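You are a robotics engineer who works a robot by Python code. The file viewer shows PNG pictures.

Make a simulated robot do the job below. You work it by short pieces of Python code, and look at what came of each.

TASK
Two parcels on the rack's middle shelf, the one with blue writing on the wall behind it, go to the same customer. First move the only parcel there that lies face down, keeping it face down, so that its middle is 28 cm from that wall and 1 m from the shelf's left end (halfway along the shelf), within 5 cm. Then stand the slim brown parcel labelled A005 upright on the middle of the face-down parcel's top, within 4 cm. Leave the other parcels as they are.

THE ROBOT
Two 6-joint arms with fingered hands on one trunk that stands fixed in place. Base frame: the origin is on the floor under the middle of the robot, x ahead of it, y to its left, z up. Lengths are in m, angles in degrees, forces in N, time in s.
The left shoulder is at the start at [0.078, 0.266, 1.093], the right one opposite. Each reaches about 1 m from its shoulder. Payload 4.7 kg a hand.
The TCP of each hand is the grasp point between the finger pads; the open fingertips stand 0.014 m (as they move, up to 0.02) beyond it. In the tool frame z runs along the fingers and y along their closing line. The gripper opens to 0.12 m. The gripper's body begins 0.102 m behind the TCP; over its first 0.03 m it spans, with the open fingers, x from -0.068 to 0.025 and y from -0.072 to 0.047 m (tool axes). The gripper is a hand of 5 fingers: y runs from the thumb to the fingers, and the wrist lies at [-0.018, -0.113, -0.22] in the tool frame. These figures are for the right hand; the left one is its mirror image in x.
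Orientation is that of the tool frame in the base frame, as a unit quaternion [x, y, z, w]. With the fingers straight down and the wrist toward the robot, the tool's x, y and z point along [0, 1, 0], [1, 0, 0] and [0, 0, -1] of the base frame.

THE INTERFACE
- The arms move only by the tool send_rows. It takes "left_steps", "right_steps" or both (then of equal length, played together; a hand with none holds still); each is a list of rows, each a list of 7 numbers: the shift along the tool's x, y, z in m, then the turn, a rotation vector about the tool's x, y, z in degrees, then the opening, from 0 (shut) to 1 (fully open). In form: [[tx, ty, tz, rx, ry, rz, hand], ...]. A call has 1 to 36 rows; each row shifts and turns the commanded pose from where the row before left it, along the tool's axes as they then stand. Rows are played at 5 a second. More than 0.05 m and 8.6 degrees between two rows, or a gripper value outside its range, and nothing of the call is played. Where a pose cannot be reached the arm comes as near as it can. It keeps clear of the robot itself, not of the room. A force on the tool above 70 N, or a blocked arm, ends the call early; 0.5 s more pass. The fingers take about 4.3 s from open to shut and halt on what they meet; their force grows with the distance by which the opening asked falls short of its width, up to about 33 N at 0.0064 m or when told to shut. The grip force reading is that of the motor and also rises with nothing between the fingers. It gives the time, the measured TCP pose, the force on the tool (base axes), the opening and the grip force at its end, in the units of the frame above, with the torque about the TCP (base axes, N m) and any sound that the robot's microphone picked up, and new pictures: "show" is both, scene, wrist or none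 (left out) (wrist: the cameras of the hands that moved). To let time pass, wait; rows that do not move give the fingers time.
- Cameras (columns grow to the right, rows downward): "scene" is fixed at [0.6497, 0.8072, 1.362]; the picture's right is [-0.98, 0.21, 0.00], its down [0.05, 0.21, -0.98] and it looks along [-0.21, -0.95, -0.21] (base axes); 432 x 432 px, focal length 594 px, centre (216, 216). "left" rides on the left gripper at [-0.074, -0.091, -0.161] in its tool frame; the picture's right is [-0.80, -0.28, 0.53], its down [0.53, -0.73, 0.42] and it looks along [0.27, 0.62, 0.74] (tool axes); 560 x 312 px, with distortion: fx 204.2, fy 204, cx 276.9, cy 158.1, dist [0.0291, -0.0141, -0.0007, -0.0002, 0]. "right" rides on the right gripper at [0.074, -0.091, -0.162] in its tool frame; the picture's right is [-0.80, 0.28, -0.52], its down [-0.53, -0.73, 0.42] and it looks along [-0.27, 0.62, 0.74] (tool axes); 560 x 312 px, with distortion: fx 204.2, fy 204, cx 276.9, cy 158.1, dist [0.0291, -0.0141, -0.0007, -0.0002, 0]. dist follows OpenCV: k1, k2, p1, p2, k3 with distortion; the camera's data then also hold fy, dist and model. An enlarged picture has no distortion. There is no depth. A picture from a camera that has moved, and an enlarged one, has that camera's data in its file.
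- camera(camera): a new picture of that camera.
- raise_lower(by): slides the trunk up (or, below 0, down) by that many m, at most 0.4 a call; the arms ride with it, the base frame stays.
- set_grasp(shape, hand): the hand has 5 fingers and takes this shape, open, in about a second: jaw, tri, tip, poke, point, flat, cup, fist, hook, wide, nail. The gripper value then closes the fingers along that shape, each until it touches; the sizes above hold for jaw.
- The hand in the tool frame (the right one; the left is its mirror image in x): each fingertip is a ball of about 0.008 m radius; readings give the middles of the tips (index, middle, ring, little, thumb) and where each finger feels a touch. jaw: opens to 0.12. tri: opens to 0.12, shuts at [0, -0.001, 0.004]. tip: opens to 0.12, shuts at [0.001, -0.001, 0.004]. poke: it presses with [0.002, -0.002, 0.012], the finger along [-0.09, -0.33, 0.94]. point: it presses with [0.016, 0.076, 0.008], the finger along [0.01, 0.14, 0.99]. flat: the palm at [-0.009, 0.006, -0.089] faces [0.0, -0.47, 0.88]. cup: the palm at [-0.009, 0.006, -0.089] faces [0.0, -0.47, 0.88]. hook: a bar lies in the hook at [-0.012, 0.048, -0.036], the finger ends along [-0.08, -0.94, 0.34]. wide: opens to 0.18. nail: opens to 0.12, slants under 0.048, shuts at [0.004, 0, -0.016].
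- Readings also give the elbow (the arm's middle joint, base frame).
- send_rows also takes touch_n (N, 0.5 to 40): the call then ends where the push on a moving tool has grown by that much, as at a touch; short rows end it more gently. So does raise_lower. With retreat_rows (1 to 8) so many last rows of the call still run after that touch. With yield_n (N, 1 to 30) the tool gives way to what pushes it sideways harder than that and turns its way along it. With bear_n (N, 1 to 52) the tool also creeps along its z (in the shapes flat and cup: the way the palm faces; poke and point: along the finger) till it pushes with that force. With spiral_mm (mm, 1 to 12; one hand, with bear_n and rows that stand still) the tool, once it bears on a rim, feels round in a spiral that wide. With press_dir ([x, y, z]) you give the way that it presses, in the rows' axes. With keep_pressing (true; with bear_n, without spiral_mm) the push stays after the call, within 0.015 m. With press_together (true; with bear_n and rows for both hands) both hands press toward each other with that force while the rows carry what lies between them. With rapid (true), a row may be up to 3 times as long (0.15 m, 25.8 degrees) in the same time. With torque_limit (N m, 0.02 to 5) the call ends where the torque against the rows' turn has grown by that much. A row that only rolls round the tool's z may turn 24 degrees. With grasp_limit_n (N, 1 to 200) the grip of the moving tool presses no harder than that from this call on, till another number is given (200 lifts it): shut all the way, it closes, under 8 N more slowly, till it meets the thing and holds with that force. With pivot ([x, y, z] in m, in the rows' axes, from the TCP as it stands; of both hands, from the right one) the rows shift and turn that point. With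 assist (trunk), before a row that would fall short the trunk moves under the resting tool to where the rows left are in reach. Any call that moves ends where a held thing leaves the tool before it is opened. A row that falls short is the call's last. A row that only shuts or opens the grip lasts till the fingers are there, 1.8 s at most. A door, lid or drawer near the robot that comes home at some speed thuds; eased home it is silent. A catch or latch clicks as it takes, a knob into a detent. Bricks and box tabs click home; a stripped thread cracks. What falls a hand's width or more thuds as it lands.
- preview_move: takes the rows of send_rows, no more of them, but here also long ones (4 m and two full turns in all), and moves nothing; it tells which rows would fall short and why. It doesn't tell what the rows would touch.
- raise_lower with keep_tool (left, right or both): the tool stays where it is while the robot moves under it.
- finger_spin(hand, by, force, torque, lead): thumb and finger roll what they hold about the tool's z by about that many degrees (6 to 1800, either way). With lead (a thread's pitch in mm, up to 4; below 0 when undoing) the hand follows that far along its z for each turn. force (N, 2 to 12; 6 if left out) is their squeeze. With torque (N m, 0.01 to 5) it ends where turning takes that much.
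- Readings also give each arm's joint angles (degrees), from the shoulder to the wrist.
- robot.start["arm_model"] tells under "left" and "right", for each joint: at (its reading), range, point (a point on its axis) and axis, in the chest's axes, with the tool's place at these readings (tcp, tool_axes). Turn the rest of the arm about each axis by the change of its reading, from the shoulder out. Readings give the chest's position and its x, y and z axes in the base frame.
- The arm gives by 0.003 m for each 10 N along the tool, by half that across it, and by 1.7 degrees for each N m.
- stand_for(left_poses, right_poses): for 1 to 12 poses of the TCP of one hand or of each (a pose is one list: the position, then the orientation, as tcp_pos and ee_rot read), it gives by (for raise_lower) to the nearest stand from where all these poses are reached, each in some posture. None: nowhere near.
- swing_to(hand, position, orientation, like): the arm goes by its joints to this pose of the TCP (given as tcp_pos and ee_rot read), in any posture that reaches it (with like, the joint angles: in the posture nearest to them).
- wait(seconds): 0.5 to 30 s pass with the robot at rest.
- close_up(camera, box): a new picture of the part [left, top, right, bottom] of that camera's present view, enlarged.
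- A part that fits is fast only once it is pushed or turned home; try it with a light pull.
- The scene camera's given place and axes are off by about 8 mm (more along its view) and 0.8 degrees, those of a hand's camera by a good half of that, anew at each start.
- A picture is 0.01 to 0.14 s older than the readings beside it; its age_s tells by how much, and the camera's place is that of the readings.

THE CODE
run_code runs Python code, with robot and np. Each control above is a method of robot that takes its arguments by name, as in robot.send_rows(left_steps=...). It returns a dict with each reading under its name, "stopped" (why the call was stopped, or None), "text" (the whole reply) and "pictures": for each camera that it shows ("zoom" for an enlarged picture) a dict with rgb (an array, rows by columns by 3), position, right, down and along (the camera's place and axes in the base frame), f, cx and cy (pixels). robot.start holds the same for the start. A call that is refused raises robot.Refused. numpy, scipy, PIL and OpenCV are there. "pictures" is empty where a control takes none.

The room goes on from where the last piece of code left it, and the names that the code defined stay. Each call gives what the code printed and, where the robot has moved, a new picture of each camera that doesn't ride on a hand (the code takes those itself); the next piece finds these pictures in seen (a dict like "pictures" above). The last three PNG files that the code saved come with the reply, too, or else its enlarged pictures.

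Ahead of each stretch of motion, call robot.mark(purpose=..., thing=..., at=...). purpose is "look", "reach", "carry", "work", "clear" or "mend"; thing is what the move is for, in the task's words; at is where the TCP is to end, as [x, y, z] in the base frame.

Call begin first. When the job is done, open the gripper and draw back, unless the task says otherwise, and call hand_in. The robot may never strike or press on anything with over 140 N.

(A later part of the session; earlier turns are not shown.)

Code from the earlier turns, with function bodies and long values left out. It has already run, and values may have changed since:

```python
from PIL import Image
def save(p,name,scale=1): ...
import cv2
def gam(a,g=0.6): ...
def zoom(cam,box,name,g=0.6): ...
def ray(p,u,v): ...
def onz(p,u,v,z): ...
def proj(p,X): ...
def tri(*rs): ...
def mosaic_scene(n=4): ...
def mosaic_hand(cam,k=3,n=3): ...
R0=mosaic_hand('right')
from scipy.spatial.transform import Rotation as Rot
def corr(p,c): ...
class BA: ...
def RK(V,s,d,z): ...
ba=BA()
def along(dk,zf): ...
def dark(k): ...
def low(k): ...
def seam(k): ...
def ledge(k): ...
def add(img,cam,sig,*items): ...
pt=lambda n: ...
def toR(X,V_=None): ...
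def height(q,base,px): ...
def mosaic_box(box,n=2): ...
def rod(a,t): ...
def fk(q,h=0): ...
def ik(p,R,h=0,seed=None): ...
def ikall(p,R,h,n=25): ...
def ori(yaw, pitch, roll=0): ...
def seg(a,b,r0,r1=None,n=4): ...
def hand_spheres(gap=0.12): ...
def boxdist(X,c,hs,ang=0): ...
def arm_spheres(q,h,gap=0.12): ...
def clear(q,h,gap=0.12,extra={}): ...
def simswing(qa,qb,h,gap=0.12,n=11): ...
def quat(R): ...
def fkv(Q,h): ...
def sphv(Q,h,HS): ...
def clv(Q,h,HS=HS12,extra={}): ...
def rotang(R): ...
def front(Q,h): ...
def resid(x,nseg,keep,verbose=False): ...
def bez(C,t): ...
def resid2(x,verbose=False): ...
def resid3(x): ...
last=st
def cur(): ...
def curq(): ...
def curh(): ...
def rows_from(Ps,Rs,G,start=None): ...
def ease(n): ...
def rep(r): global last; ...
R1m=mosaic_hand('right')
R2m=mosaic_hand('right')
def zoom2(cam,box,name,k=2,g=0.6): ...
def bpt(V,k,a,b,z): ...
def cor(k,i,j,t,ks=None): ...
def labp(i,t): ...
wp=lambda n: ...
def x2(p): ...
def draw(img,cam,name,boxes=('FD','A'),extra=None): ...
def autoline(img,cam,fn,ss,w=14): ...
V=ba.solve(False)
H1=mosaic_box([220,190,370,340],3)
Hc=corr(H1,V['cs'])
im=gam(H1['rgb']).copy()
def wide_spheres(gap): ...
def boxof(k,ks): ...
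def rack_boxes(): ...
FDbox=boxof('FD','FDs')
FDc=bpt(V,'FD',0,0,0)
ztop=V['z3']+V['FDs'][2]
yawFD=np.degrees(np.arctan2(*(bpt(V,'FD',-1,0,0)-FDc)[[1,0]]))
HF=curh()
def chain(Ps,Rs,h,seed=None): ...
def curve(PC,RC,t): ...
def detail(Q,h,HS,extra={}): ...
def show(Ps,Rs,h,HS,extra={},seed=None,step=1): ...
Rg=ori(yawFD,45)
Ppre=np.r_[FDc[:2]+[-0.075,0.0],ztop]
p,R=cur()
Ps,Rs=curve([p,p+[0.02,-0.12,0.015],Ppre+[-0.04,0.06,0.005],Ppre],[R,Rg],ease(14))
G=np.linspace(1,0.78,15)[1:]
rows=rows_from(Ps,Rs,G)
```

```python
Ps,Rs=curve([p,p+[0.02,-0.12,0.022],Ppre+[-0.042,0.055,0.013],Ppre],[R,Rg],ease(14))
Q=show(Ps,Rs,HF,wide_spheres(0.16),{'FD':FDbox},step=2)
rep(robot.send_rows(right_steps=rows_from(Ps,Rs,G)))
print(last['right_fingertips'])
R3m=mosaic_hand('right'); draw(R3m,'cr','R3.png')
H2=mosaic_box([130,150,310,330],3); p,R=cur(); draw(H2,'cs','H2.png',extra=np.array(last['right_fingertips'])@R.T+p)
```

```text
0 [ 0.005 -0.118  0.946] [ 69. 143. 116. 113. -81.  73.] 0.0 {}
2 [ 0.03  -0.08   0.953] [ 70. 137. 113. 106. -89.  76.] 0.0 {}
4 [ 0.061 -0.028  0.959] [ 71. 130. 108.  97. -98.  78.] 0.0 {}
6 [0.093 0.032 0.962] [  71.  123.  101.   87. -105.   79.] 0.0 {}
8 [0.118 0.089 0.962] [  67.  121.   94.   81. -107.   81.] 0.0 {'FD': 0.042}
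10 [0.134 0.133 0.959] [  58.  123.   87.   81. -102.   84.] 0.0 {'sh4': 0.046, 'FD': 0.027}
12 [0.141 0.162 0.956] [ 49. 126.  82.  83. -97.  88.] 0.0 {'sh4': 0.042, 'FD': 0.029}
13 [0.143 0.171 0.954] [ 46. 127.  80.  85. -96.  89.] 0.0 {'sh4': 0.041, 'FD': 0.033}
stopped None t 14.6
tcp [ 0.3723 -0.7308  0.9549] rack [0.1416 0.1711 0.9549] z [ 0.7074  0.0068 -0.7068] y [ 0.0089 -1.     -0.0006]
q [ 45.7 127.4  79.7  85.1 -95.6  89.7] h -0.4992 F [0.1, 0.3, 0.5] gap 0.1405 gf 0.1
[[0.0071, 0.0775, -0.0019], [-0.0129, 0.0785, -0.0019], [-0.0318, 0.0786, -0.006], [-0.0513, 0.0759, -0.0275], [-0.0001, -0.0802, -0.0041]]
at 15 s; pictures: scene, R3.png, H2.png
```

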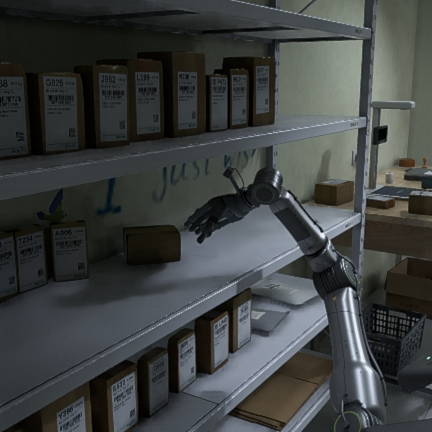

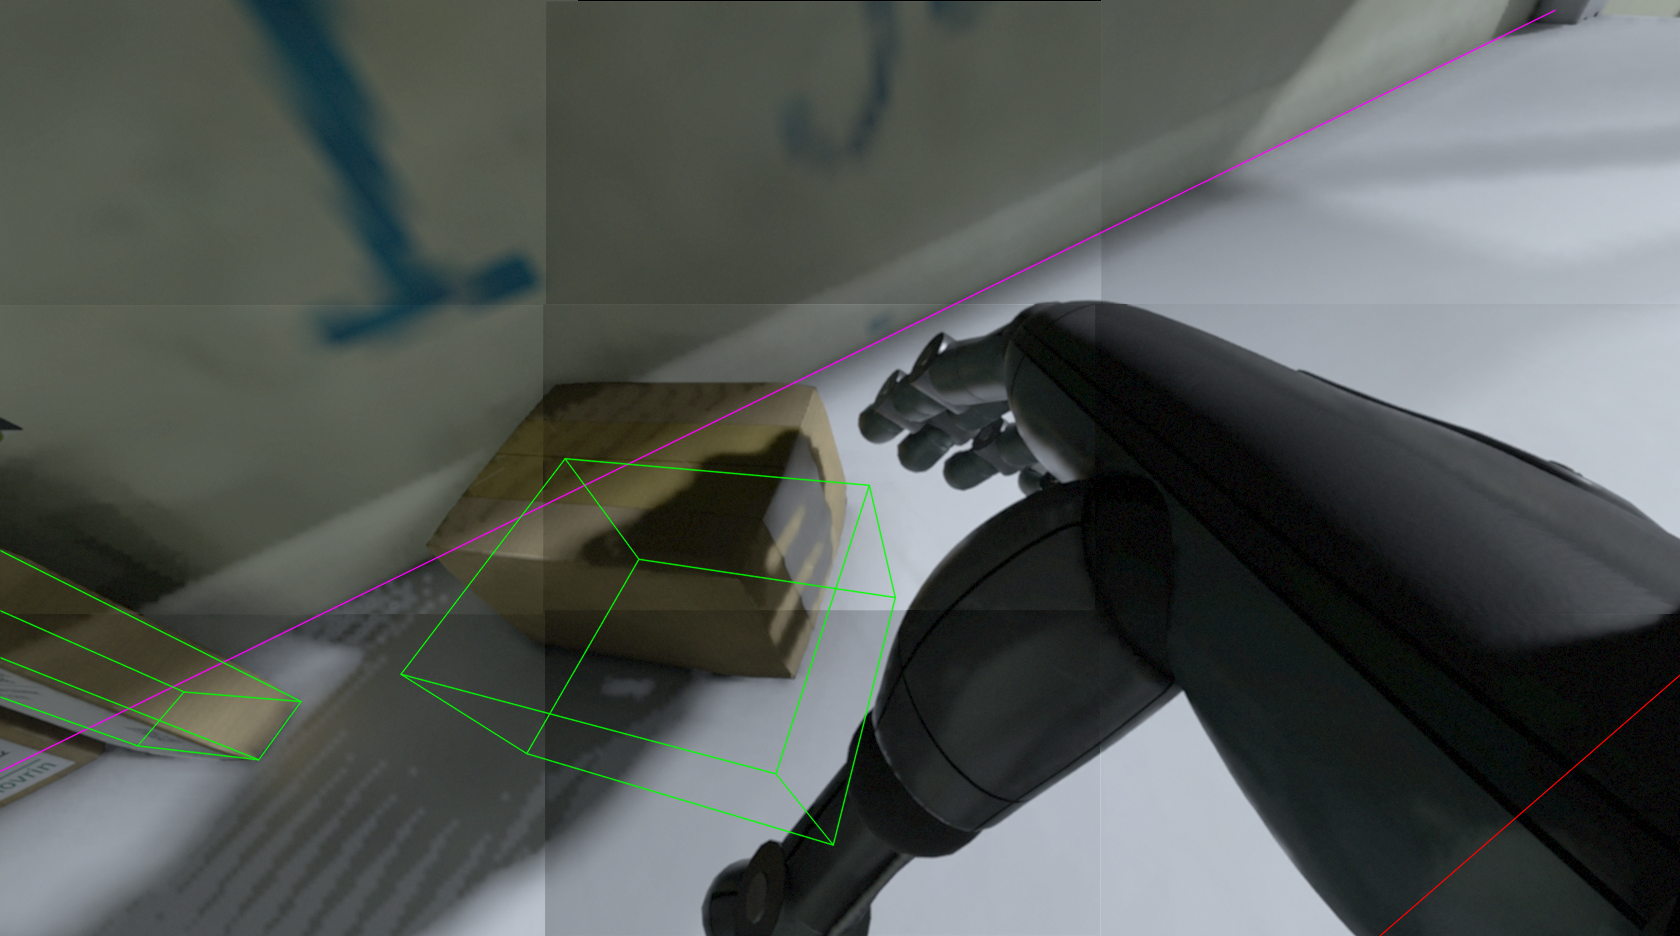

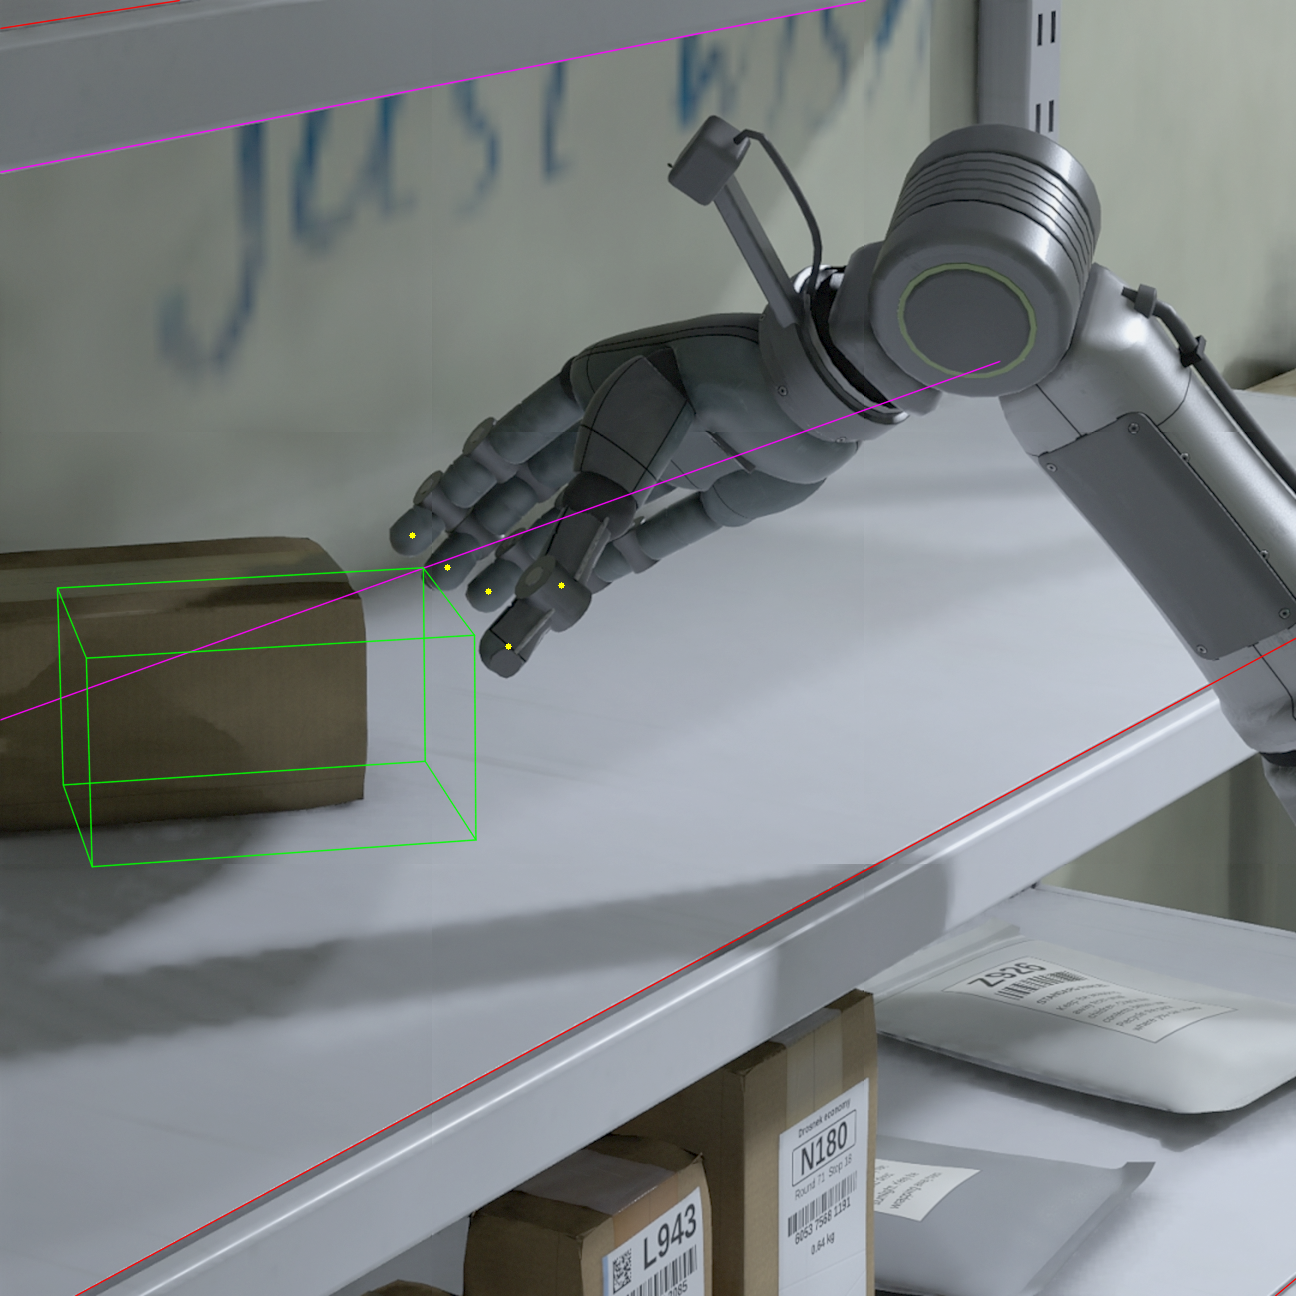

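```python
print(last['text'])
Zb2=zoom2('scene',[116,210,190,284],'zb.png')
R3z=zoom2('right',[115,118,325,235],'za.png',g=0.5)
```

```text
time: 14.6
left_tcp_pos: [0.4433, 0.4072, 0.6737]
left_ee_rot: [0.707, 0.708, 0.001, -0.001]
left_force: [-0.2, -0.1, 0.1]
left_moment: [0.02, 0.0, 0.0]
left_finger_gap: 0.1196
left_gripper_force: 0.1
left_shape: jaw
left_fingertips: [[-0.007, 0.0688, 0.0042], [0.0132, 0.0683, 0.0049], [0.033, 0.0691, 0.0001], [0.0507, 0.0671, -0.0217], [0.0002, -0.0695, 0.0035]]
left_joint angles: [22.0, 135.7, 0.0, 123.8, 118.8, -53.9, 37.0]
left_elbow: [0.0312, 0.5689, 0.8956]
right_tcp_pos: [0.3723, -0.7308, 0.9549]
right_ee_rot: [0.924, 0.004, 0.383, -0.002]
right_force: [0.1, 0.3, 0.5]
right_moment: [-0.01, -0.01, 0.04]
right_finger_gap: 0.1405
right_gripper_force: 0.1
right_shape: wide
right_fingertips: [[0.0071, 0.0775, -0.0019], [-0.0129, 0.0785, -0.0019], [-0.0318, 0.0786, -0.006], [-0.0513, 0.0759, -0.0275], [-0.0001, -0.0802, -0.0041]]
right_joint angles: [45.7, 127.4, 0.0, 79.7, 85.1, -95.6, 89.7]
right_elbow: [0.0019, -0.6112, 0.8371]
right joints allow a turn about the tool's z of: [60.0, -10.0]
trunk travel left (down, up): [-0.068, 0.872]
chest position: [0.0009, -0.0011, 0.5919]
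chest axes: [[1.0, 0.0, -0.0013], [0.0, 1.0, 0.0006], [0.0013, -0.0006, 1.0]]
at 15 s; pictures: zb.png, za.png
```

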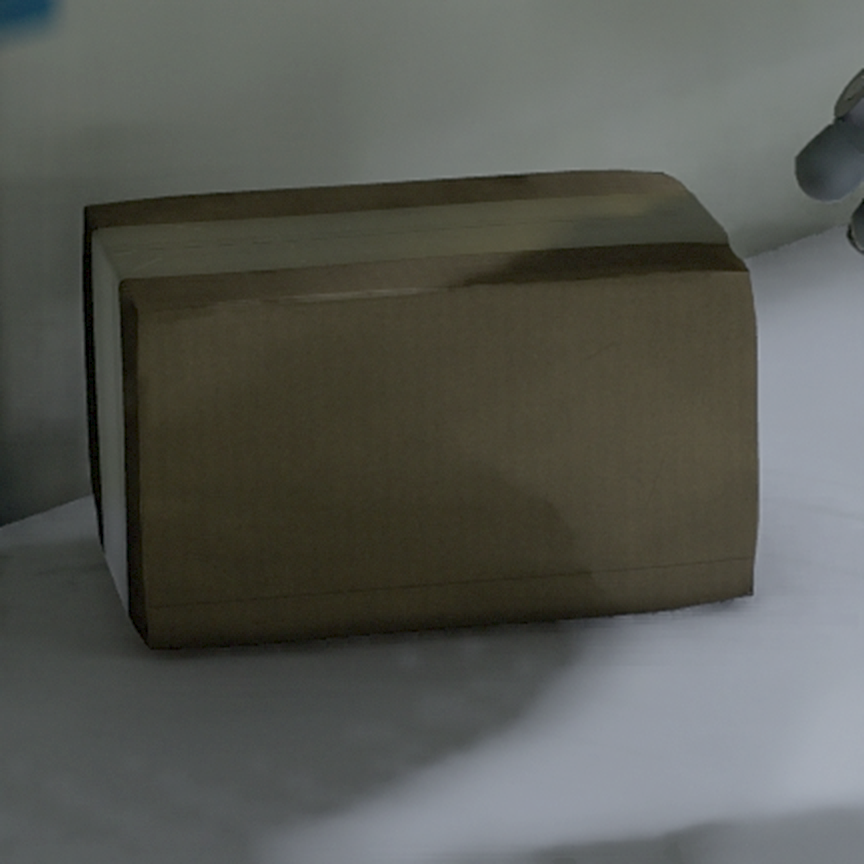

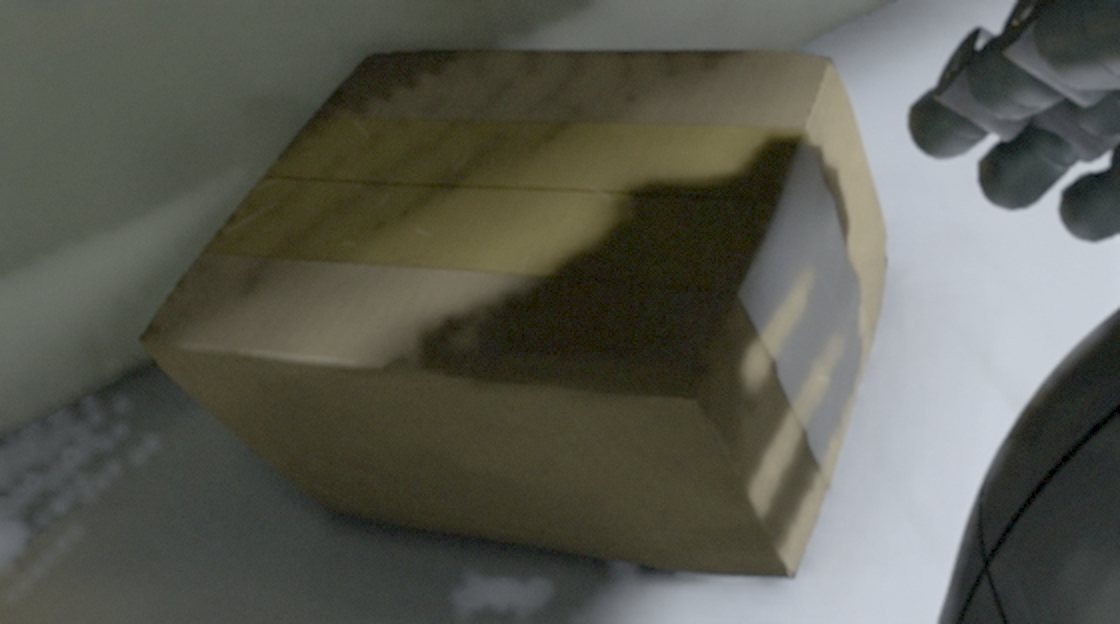

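```python
ba.var(F2=[0.1,0.29,-0.77])
add(Zb2,'cs',6,*[('F2%d%d%d'%c,'p',cor('F2',*c,'FDs'),px) for c,px in [((-1,-1,0),(149,649)),((-1,-1,1),(138,310)),((1,-1,0),(753,595)),((1,-1,1),(749,271)),((-1,1,1),(84,206)),((1,1,1),(665,173))]])
add(R3z,'cr',6,*[('F2%d%d%d'%c,'p',cor('F2',*c,'FDs'),px) for c,px in [((-1,-1,0),(325,508)),((-1,-1,1),(140,340)),((1,-1,0),(793,576)),((1,-1,1),(696,399)),((-1,1,1),(368,55)),((1,1,1),(831,57)),((1,1,0),(887,252))]])
p,R=cur(); tips=np.array(last['right_fingertips'])@R.T+p
add(H2,'cs',5,('index','p',lambda V,X=tips[0]:X,(410,534)),('ring','p',lambda V,X=tips[2]:X,(486,592)),('thumb','p',lambda V,X=tips[4]:X,(504,648)))
V=ba.solve(False)
import io,contextlib
buf=io.StringIO()
with contextlib.redirect_stdout(buf): ba.res(np.concatenate(list(ba.v.values())),True)
print('\n'.join(buf.getvalue().split('\n')[-17:]))
draw(R3m,'cr','R3.png',('F2','A'))
FDbox=boxof('F2','FDs'); FDc=bpt(V,'F2',0,0,0); ztop=V['z3']+V['FDs'][2]; print(FDc,ztop)
yawFD=np.degrees(np.arctan2(*(bpt(V,'F2',-1,0,0)-FDc)[[1,0]])); print(yawFD)
```

```text
cs [ 0.0012 -0.0015  0.0082 -0.0138  0.001  -0.001 ] +- [0.0041 0.0023 0.0032 0.0015 0.0027 0.0019]
cl [-0.0024 -0.0028 -0.0034  0.0022  0.0011 -0.0011] +- [0.0031 0.0029 0.0032 0.0035 0.0039 0.0033]
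cr [-0.0001 -0.0022  0.004  -0.0054 -0.0024 -0.0032] +- [0.0009 0.001  0.0013 0.0016 0.0019 0.0019]
th -0.7848 +- 0.0027
s0 0.1128 +- 0.002
d0 0.6092 +- 0.0012
z1 0.2674 +- 0.0056
z2 0.5678 +- 0.0016
z3 0.8762 +- 0.001
z4 1.2278 +- 0.001
df -0.0095 +- 0.0018
hb 0.0345 +- 0.0012
db 0.3886 +- 0.0033
tile [0.8632 0.3588] +- [0.0049 0.0044]
a [ 0.5602 -0.4363  1.3709] +- [0.0017 0.0015 0.0012]
b [ 0.563  -0.4337  1.2405] +- [0.0016 0.0015 0.0013]
c [ 0.6178 -0.3816  1.2419] +- [0.0016 0.0016 0.0013]
d [ 0.5373 -0.4942  1.3754] +- [0.0016 0.0016 0.0012]
e [ 0.481  -0.545   1.3757] +- [0.0016 0.0017 0.0012]
ft [-0.9778 -0.0109] +- [0.0073 0.0057]
fr [ 0.9704 -0.0191] +- [0.0056 0.004 ]
FD [ 0.0889  0.2237 -0.7725] +- [0.0014 0.0013 0.0109]
FDs [0.1411 0.1014 0.0788] +- [0.0008 0.0013 0.0007]
A [-0.1447  0.3454 -0.6311] +- [0.0011 0.0014 0.0166]
As [0.0828 0.0283 0.1438] +- [0.0008 0.0023 0.0009]
lab [0.0382 0.0032 0.1338] +- [0.0004 0.0007 0.0008]
beak [-0.1031  1.0214] +- [0.0017 0.0014]
wing [-0.1143  1.0964] +- [0.0018 0.0017]
tail [-0.1996  1.0491] +- [0.0018 0.0017]
dw 0.3922 +- 0.0018
F2 [ 0.101   0.2856 -0.7284] +- [0.0011 0.0013 0.0065]
F2-1-10 cs [-0.5 -0.8]
F2-1-11 cs [-0.7  5.2]
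F21-10 cs [-0.5  4. ]
F21-11 cs [-0.7  2.1]
F2-111 cs [-1.9  3.3]
F2111 cs [-4.9 -1. ]
F2-1-10 cr [ 2.3 -2.1]
F2-1-11 cr [-0.2  0.2]
F21-10 cr [3.5 3.2]
F21-11 cr [ 1.  -0.4]
F2-111 cr [ 1.8 -0.5]
F2111 cr [ 1.  -3.5]
F2110 cr [1.8 5.9]
index cs [2.7 1.7]
ring cs [ 2.6 -0.4]
thumb cs [ 5.1 -1.2]

[ 0.482  -0.7836  0.8762] 0.954977692965848
3.300986989870433
at 15 s; pictures: R3.png
```

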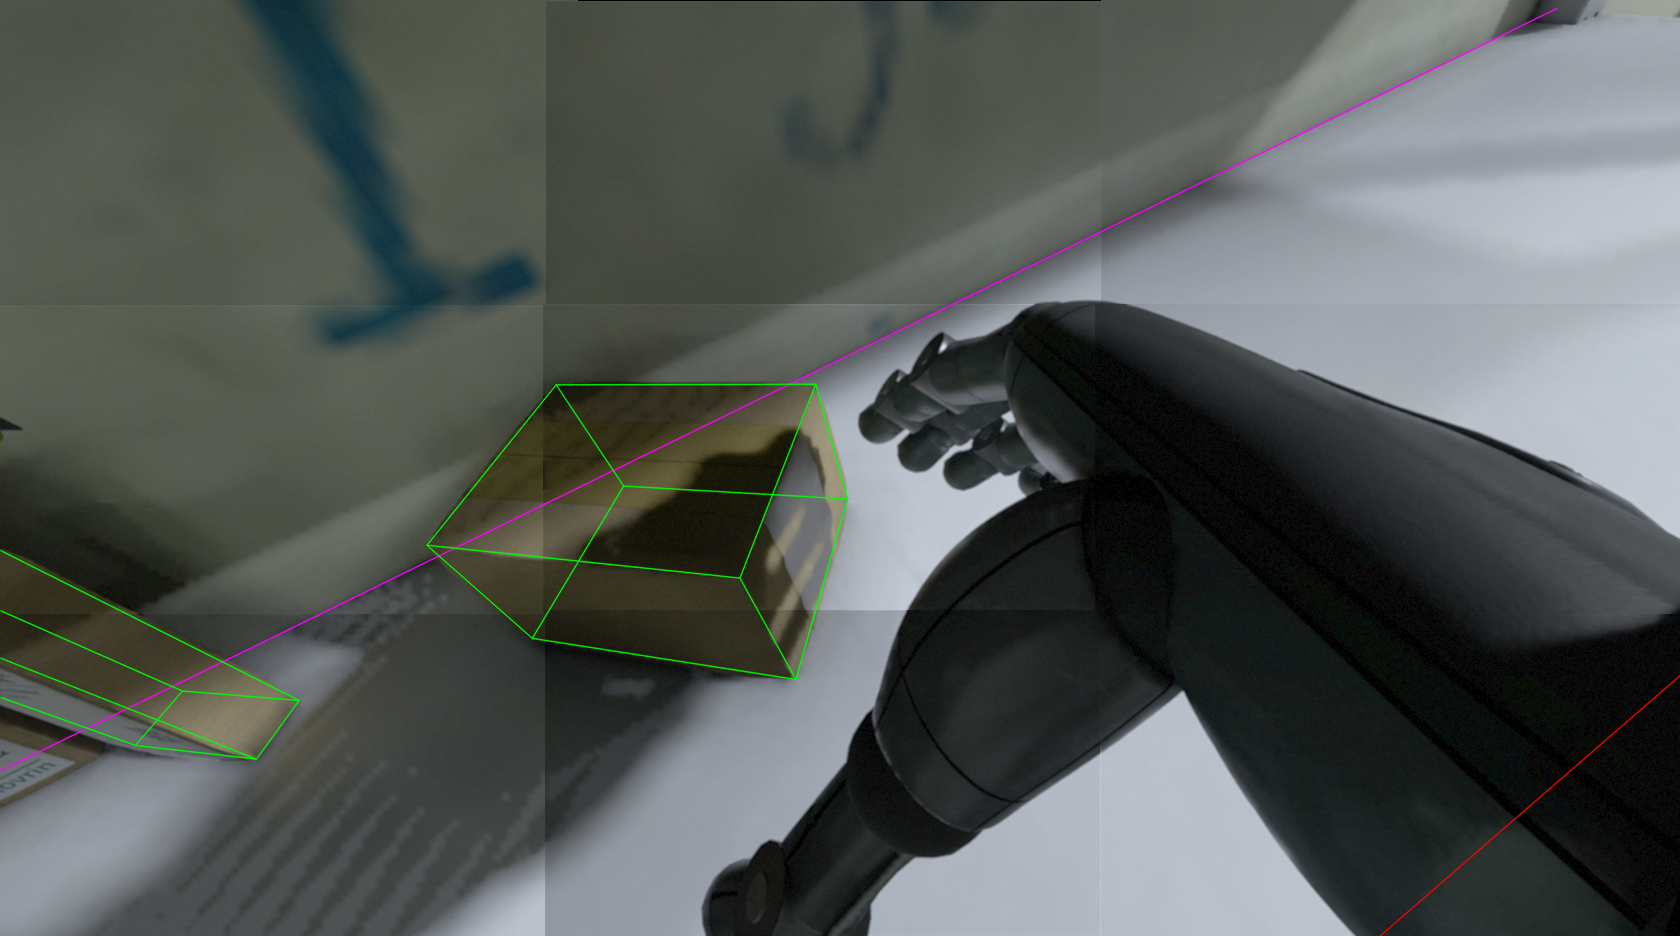

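```python
def wide_spheres(gap):
    y=gap/2+0.009; S=[]; dz=np.interp(gap,[0.12,0.14,0.18],[0,-0.007,-0.022])
    for x,zt,ym,yp,zp in [(0.007,0.004,0.034,0.052,-0.041),(-0.013,0.005,0.039,0.076,-0.047),(-0.033,0,0.035,0.07,-0.047),(-0.053,-0.022,0.025,0.047,-0.058)]:
        yp+=(y-0.069)*0.55; zp+=dz*0.8
        S+=seg([x,ym,-0.094],[x,yp,zp],0.010)+seg([x,yp,zp],[x,y,zt+dz],0.009,0.009)
    S+=seg([0,-0.036,-0.1],[0,-0.052-(y-0.069)*0.15,-0.06],0.019,0.014)+seg([0,-0.054-(y-0.069)*0.15,-0.055],[0,-y,0.003+dz],0.011,0.01)
    for x in [0.008,-0.018,-0.045]: S+=seg([x,0.025,-0.1],[x,-0.05,-0.138],0.019,0.022)
    S+=[np.r_[-0.018,-0.066,-0.16,0.036],np.r_[-0.018,-0.113,-0.22,0.052],np.r_[0.077,-0.098,-0.17,0.022]]
    return np.array(S)
for p_ in [45,50,55]:
    R_=ori(yawFD,p_); P_=bpt(V,'F2',0.008,0.001,V['FDs'][2]-0.018)
    show([P_],[R_],HF,wide_spheres(0.15),{'FD':FDbox})
Rg=ori(yawFD,50); Pg=bpt(V,'F2',0.008,0.001,V['FDs'][2]-0.018)
p,R=cur()
Ps,Rs=curve([p,bpt(V,'F2',0.09,0.0,0.088),bpt(V,'F2',0.035,0.001,0.085),Pg],[R,Rg],ease(9))
Q=show(Ps,Rs,HF,wide_spheres(0.15),{'FD':FDbox})
rows=rows_from(Ps,Rs,0.84); print(robot.preview_move(right_steps=rows)['text'])
```

```text
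0 [0.108 0.281 0.937] [ 16. 134.  63. 102. -71.  82.] 0.0 {'sh3': 0.036, 'wall': 0.037, 'FD': 0.006}
0 [0.108 0.281 0.937] [  9. 137.  58. 109. -72.  76.] 0.0 {'sh3': 0.039, 'sh4': 0.046, 'wall': 0.037, 'FD': 0.008}
0 [0.108 0.281 0.937] [  2. 141.  52. 115. -74.  70.] 0.0 {'sh3': 0.042, 'sh4': 0.033, 'wall': 0.036, 'FD': 0.009}
0 [0.146 0.182 0.957] [ 43. 128.  77.  87. -93.  88.] 0.0 {'sh4': 0.038, 'FD': 0.028}
1 [0.15  0.197 0.959] [ 38. 130.  73.  89. -90.  85.] 0.0 {'sh4': 0.036, 'FD': 0.022}
2 [0.15  0.214 0.96 ] [ 32. 131.  69.  93. -86.  83.] 0.0 {'sh4': 0.033, 'FD': 0.016}
3 [0.146 0.232 0.959] [ 26. 133.  65.  97. -82.  80.] 0.0 {'sh4': 0.031, 'FD': 0.018}
4 [0.138 0.247 0.957] [ 20. 135.  61. 101. -79.  78.] 0.0 {'sh4': 0.032, 'FD': 0.02}
5 [0.128 0.26  0.953] [ 16. 136.  59. 105. -76.  77.] 0.0 {'sh4': 0.034, 'FD': 0.019}
6 [0.119 0.27  0.948] [ 12. 137.  58. 107. -74.  76.] 0.0 {'sh3': 0.049, 'sh4': 0.038, 'wall': 0.048, 'FD': 0.015}
7 [0.112 0.277 0.942] [ 10. 137.  58. 109. -73.  76.] 0.0 {'sh3': 0.043, 'sh4': 0.042, 'wall': 0.041, 'FD': 0.011}
8 [0.108 0.281 0.937] [  9. 137.  58. 109. -72.  76.] 0.0 {'sh3': 0.039, 'sh4': 0.046, 'wall': 0.037, 'FD': 0.008}
every row is in reach
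right fingertips at the last pose, as now bent (base frame): [[0.482, -0.863, 0.943], [0.467, -0.864, 0.93], [0.45, -0.866, 0.921], [0.421, -0.864, 0.926], [0.466, -0.706, 0.94]]
at 15 s; pictures: scene
```

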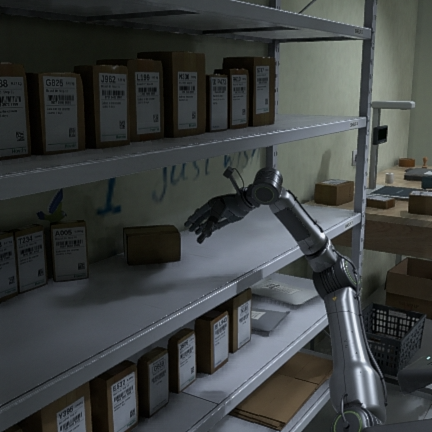

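```python
Rg=ori(yawFD,47); Pg=bpt(V,'F2',0.007,0.001,V['FDs'][2]-0.021)
Ps,Rs=curve([p,bpt(V,'F2',0.09,0.0,0.084),bpt(V,'F2',0.035,0.001,0.08),Pg],[R,Rg],ease(9))
Q=show(Ps,Rs,HF,wide_spheres(0.15),{'FD':FDbox},step=2)
robot.mark(purpose='reach',thing='face-down parcel',at=[float(v) for v in Pg])
rep(robot.send_rows(right_steps=rows_from(Ps,Rs,0.83)))
print(last['right_fingertips'])
R4m=mosaic_hand('right'); draw(R4m,'cr','R3.png',('F2','A'))
H3=mosaic_box([100,150,250,300],2); p,R=cur(); draw(H3,'cs','H2.png',('F2',),extra=np.array(last['right_fingertips'])@R.T+p)
```

```text
0 [0.146 0.182 0.956] [ 43. 128.  77.  86. -94.  88.] 0.0 {'sh4': 0.039, 'FD': 0.028}
2 [0.15  0.214 0.957] [ 35. 130.  70.  91. -87.  84.] 0.0 {'sh4': 0.037, 'FD': 0.014}
4 [0.138 0.247 0.953] [ 24. 133.  64.  98. -79.  81.] 0.0 {'sh4': 0.04, 'FD': 0.019}
6 [0.119 0.271 0.944] [ 17. 134.  62. 103. -74.  80.] 0.0 {'sh3': 0.044, 'sh4': 0.048, 'wall': 0.048, 'FD': 0.012}
8 [0.107 0.282 0.934] [ 14. 135.  62. 105. -72.  80.] 0.0 {'sh3': 0.034, 'wall': 0.036, 'FD': 0.005}
stopped None t 16.9
tcp [ 0.4753 -0.7851  0.9334] rack [0.1068 0.2819 0.9334] z [ 0.6817  0.0414 -0.7304] y [ 0.0571 -0.9984 -0.0032]
q [ 13.9 134.7  61.8 104.3 -71.6  80.2] h -0.5005 F [1.0, 0.6, 0.9] gap 0.1489 gf 0.1
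[[0.0069, 0.082, -0.0055], [-0.0128, 0.0834, -0.0055], [-0.0324, 0.0822, -0.0083], [-0.051, 0.0799, -0.0318], [0.0004, -0.0832, -0.0057]]
at 17 s; pictures: scene, R3.png, H2.png
```

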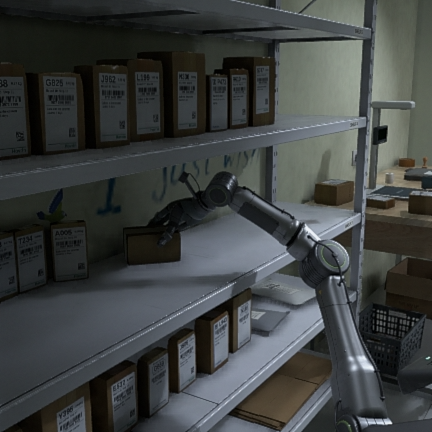

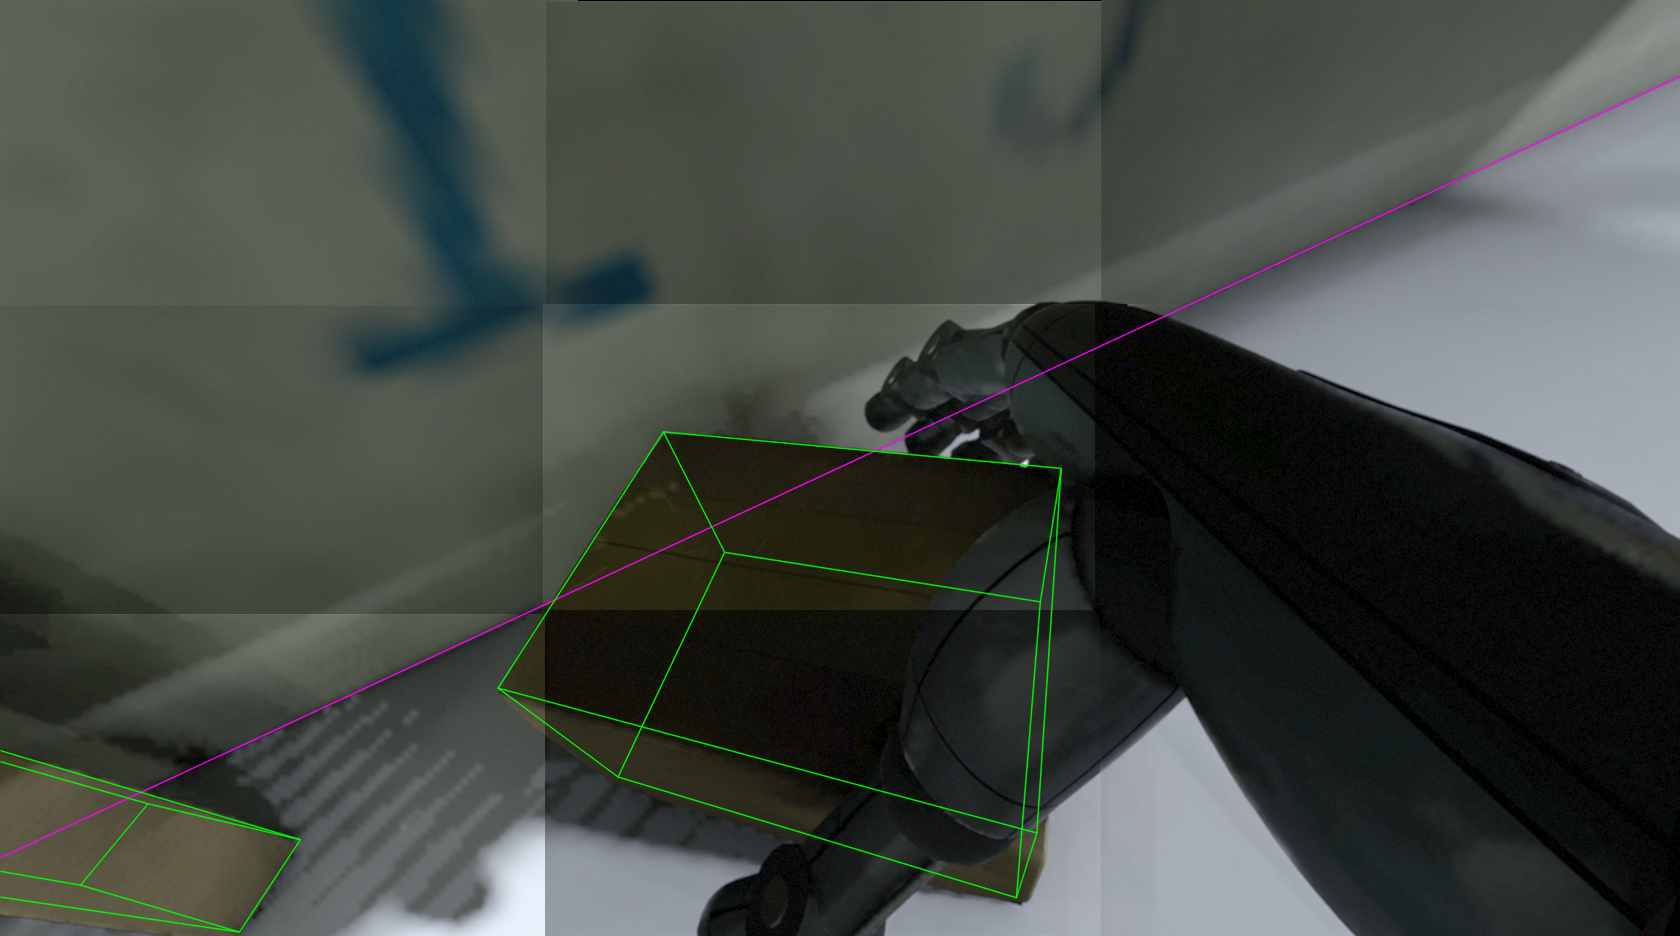

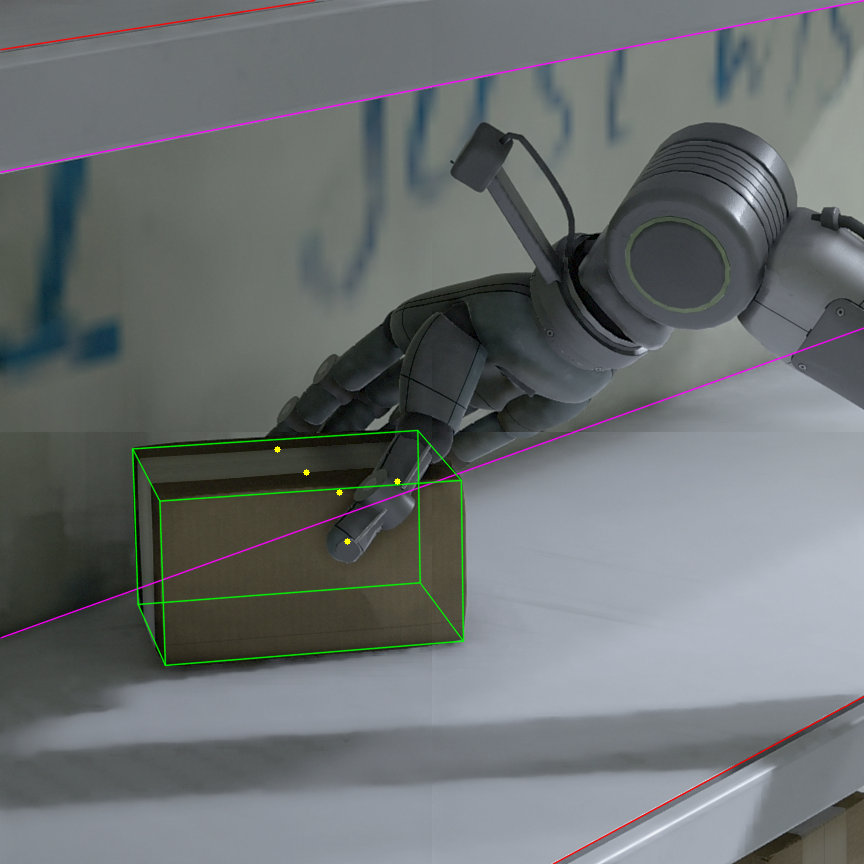

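```python
rep(robot.send_rows(right_steps=[[0,0,0,0,0,0,0.0]]*2,grasp_limit_n=16))
print('\n'.join(l for l in last['text'].split('\n') if not l.startswith('left')))
R4m=mosaic_hand('right'); draw(R4m,'cr','R3.png',('F2','A'))
H3=mosaic_box([100,150,250,300],2); p,R=cur(); draw(H3,'cs','H2.png',('F2',),extra=np.array(last['right_fingertips'])@R.T+p)
```

```text
stopped None t 19.8
tcp [ 0.4745 -0.7849  0.9339] rack [0.1072 0.2812 0.9339] z [ 0.6819  0.0347 -0.7306] y [ 0.0561 -0.9984  0.0049]
q [ 14.  134.8  61.9 104.2 -71.6  80. ] h -0.5004 F [-0.4, 0.9, 1.6] gap 0.0951 gf 16.1
right_touch [[0.0065, 0.049, 0.0041], [-0.0128, 0.0477, 0.0044], [-0.0334, 0.0484, 0.0002], [-0.0505, 0.0471, -0.0409], [0.0024, -0.056, -0.0332]]
time: 19.8
right_tcp_pos: [0.4745, -0.7849, 0.9339]
right_ee_rot: [0.93, 0.027, 0.367, -0.008]
right_force: [-0.4, 0.9, 1.6]
right_mean force: [-0.15, -0.23, 0.79]
right_moment: [-0.15, 0.01, -0.02]
right_finger_gap: 0.0951
right_gripper_force: 16.1
right_shape: wide
right_fingertips: [[0.007, 0.0552, 0.0044], [-0.0127, 0.0538, 0.0047], [-0.0328, 0.0534, 0.0005], [-0.05, 0.0642, -0.0203], [0.004, -0.0669, 0.0019]]
right_touch: [[0.0065, 0.049, 0.0041], [-0.0128, 0.0477, 0.0044], [-0.0334, 0.0484, 0.0002], [-0.0505, 0.0471, -0.0409], [0.0024, -0.056, -0.0332]]
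right_joint angles: [14.0, 134.8, 0.0, 61.9, 104.2, -71.6, 80.0]
right_elbow: [0.0613, -0.5697, 0.8951]
right joints allow a turn about the tool's z of: [30.0, -30.0]
trunk travel left (down, up): [-0.068, 0.872]
chest position: [0.0015, -0.0001, 0.5907]
chest axes: [[1.0, 0.0001, -0.0015], [-0.0001, 1.0, 0.0002], [0.0015, -0.0002, 1.0]]
at 20 s; pictures: scene, R3.png, H2.png
```

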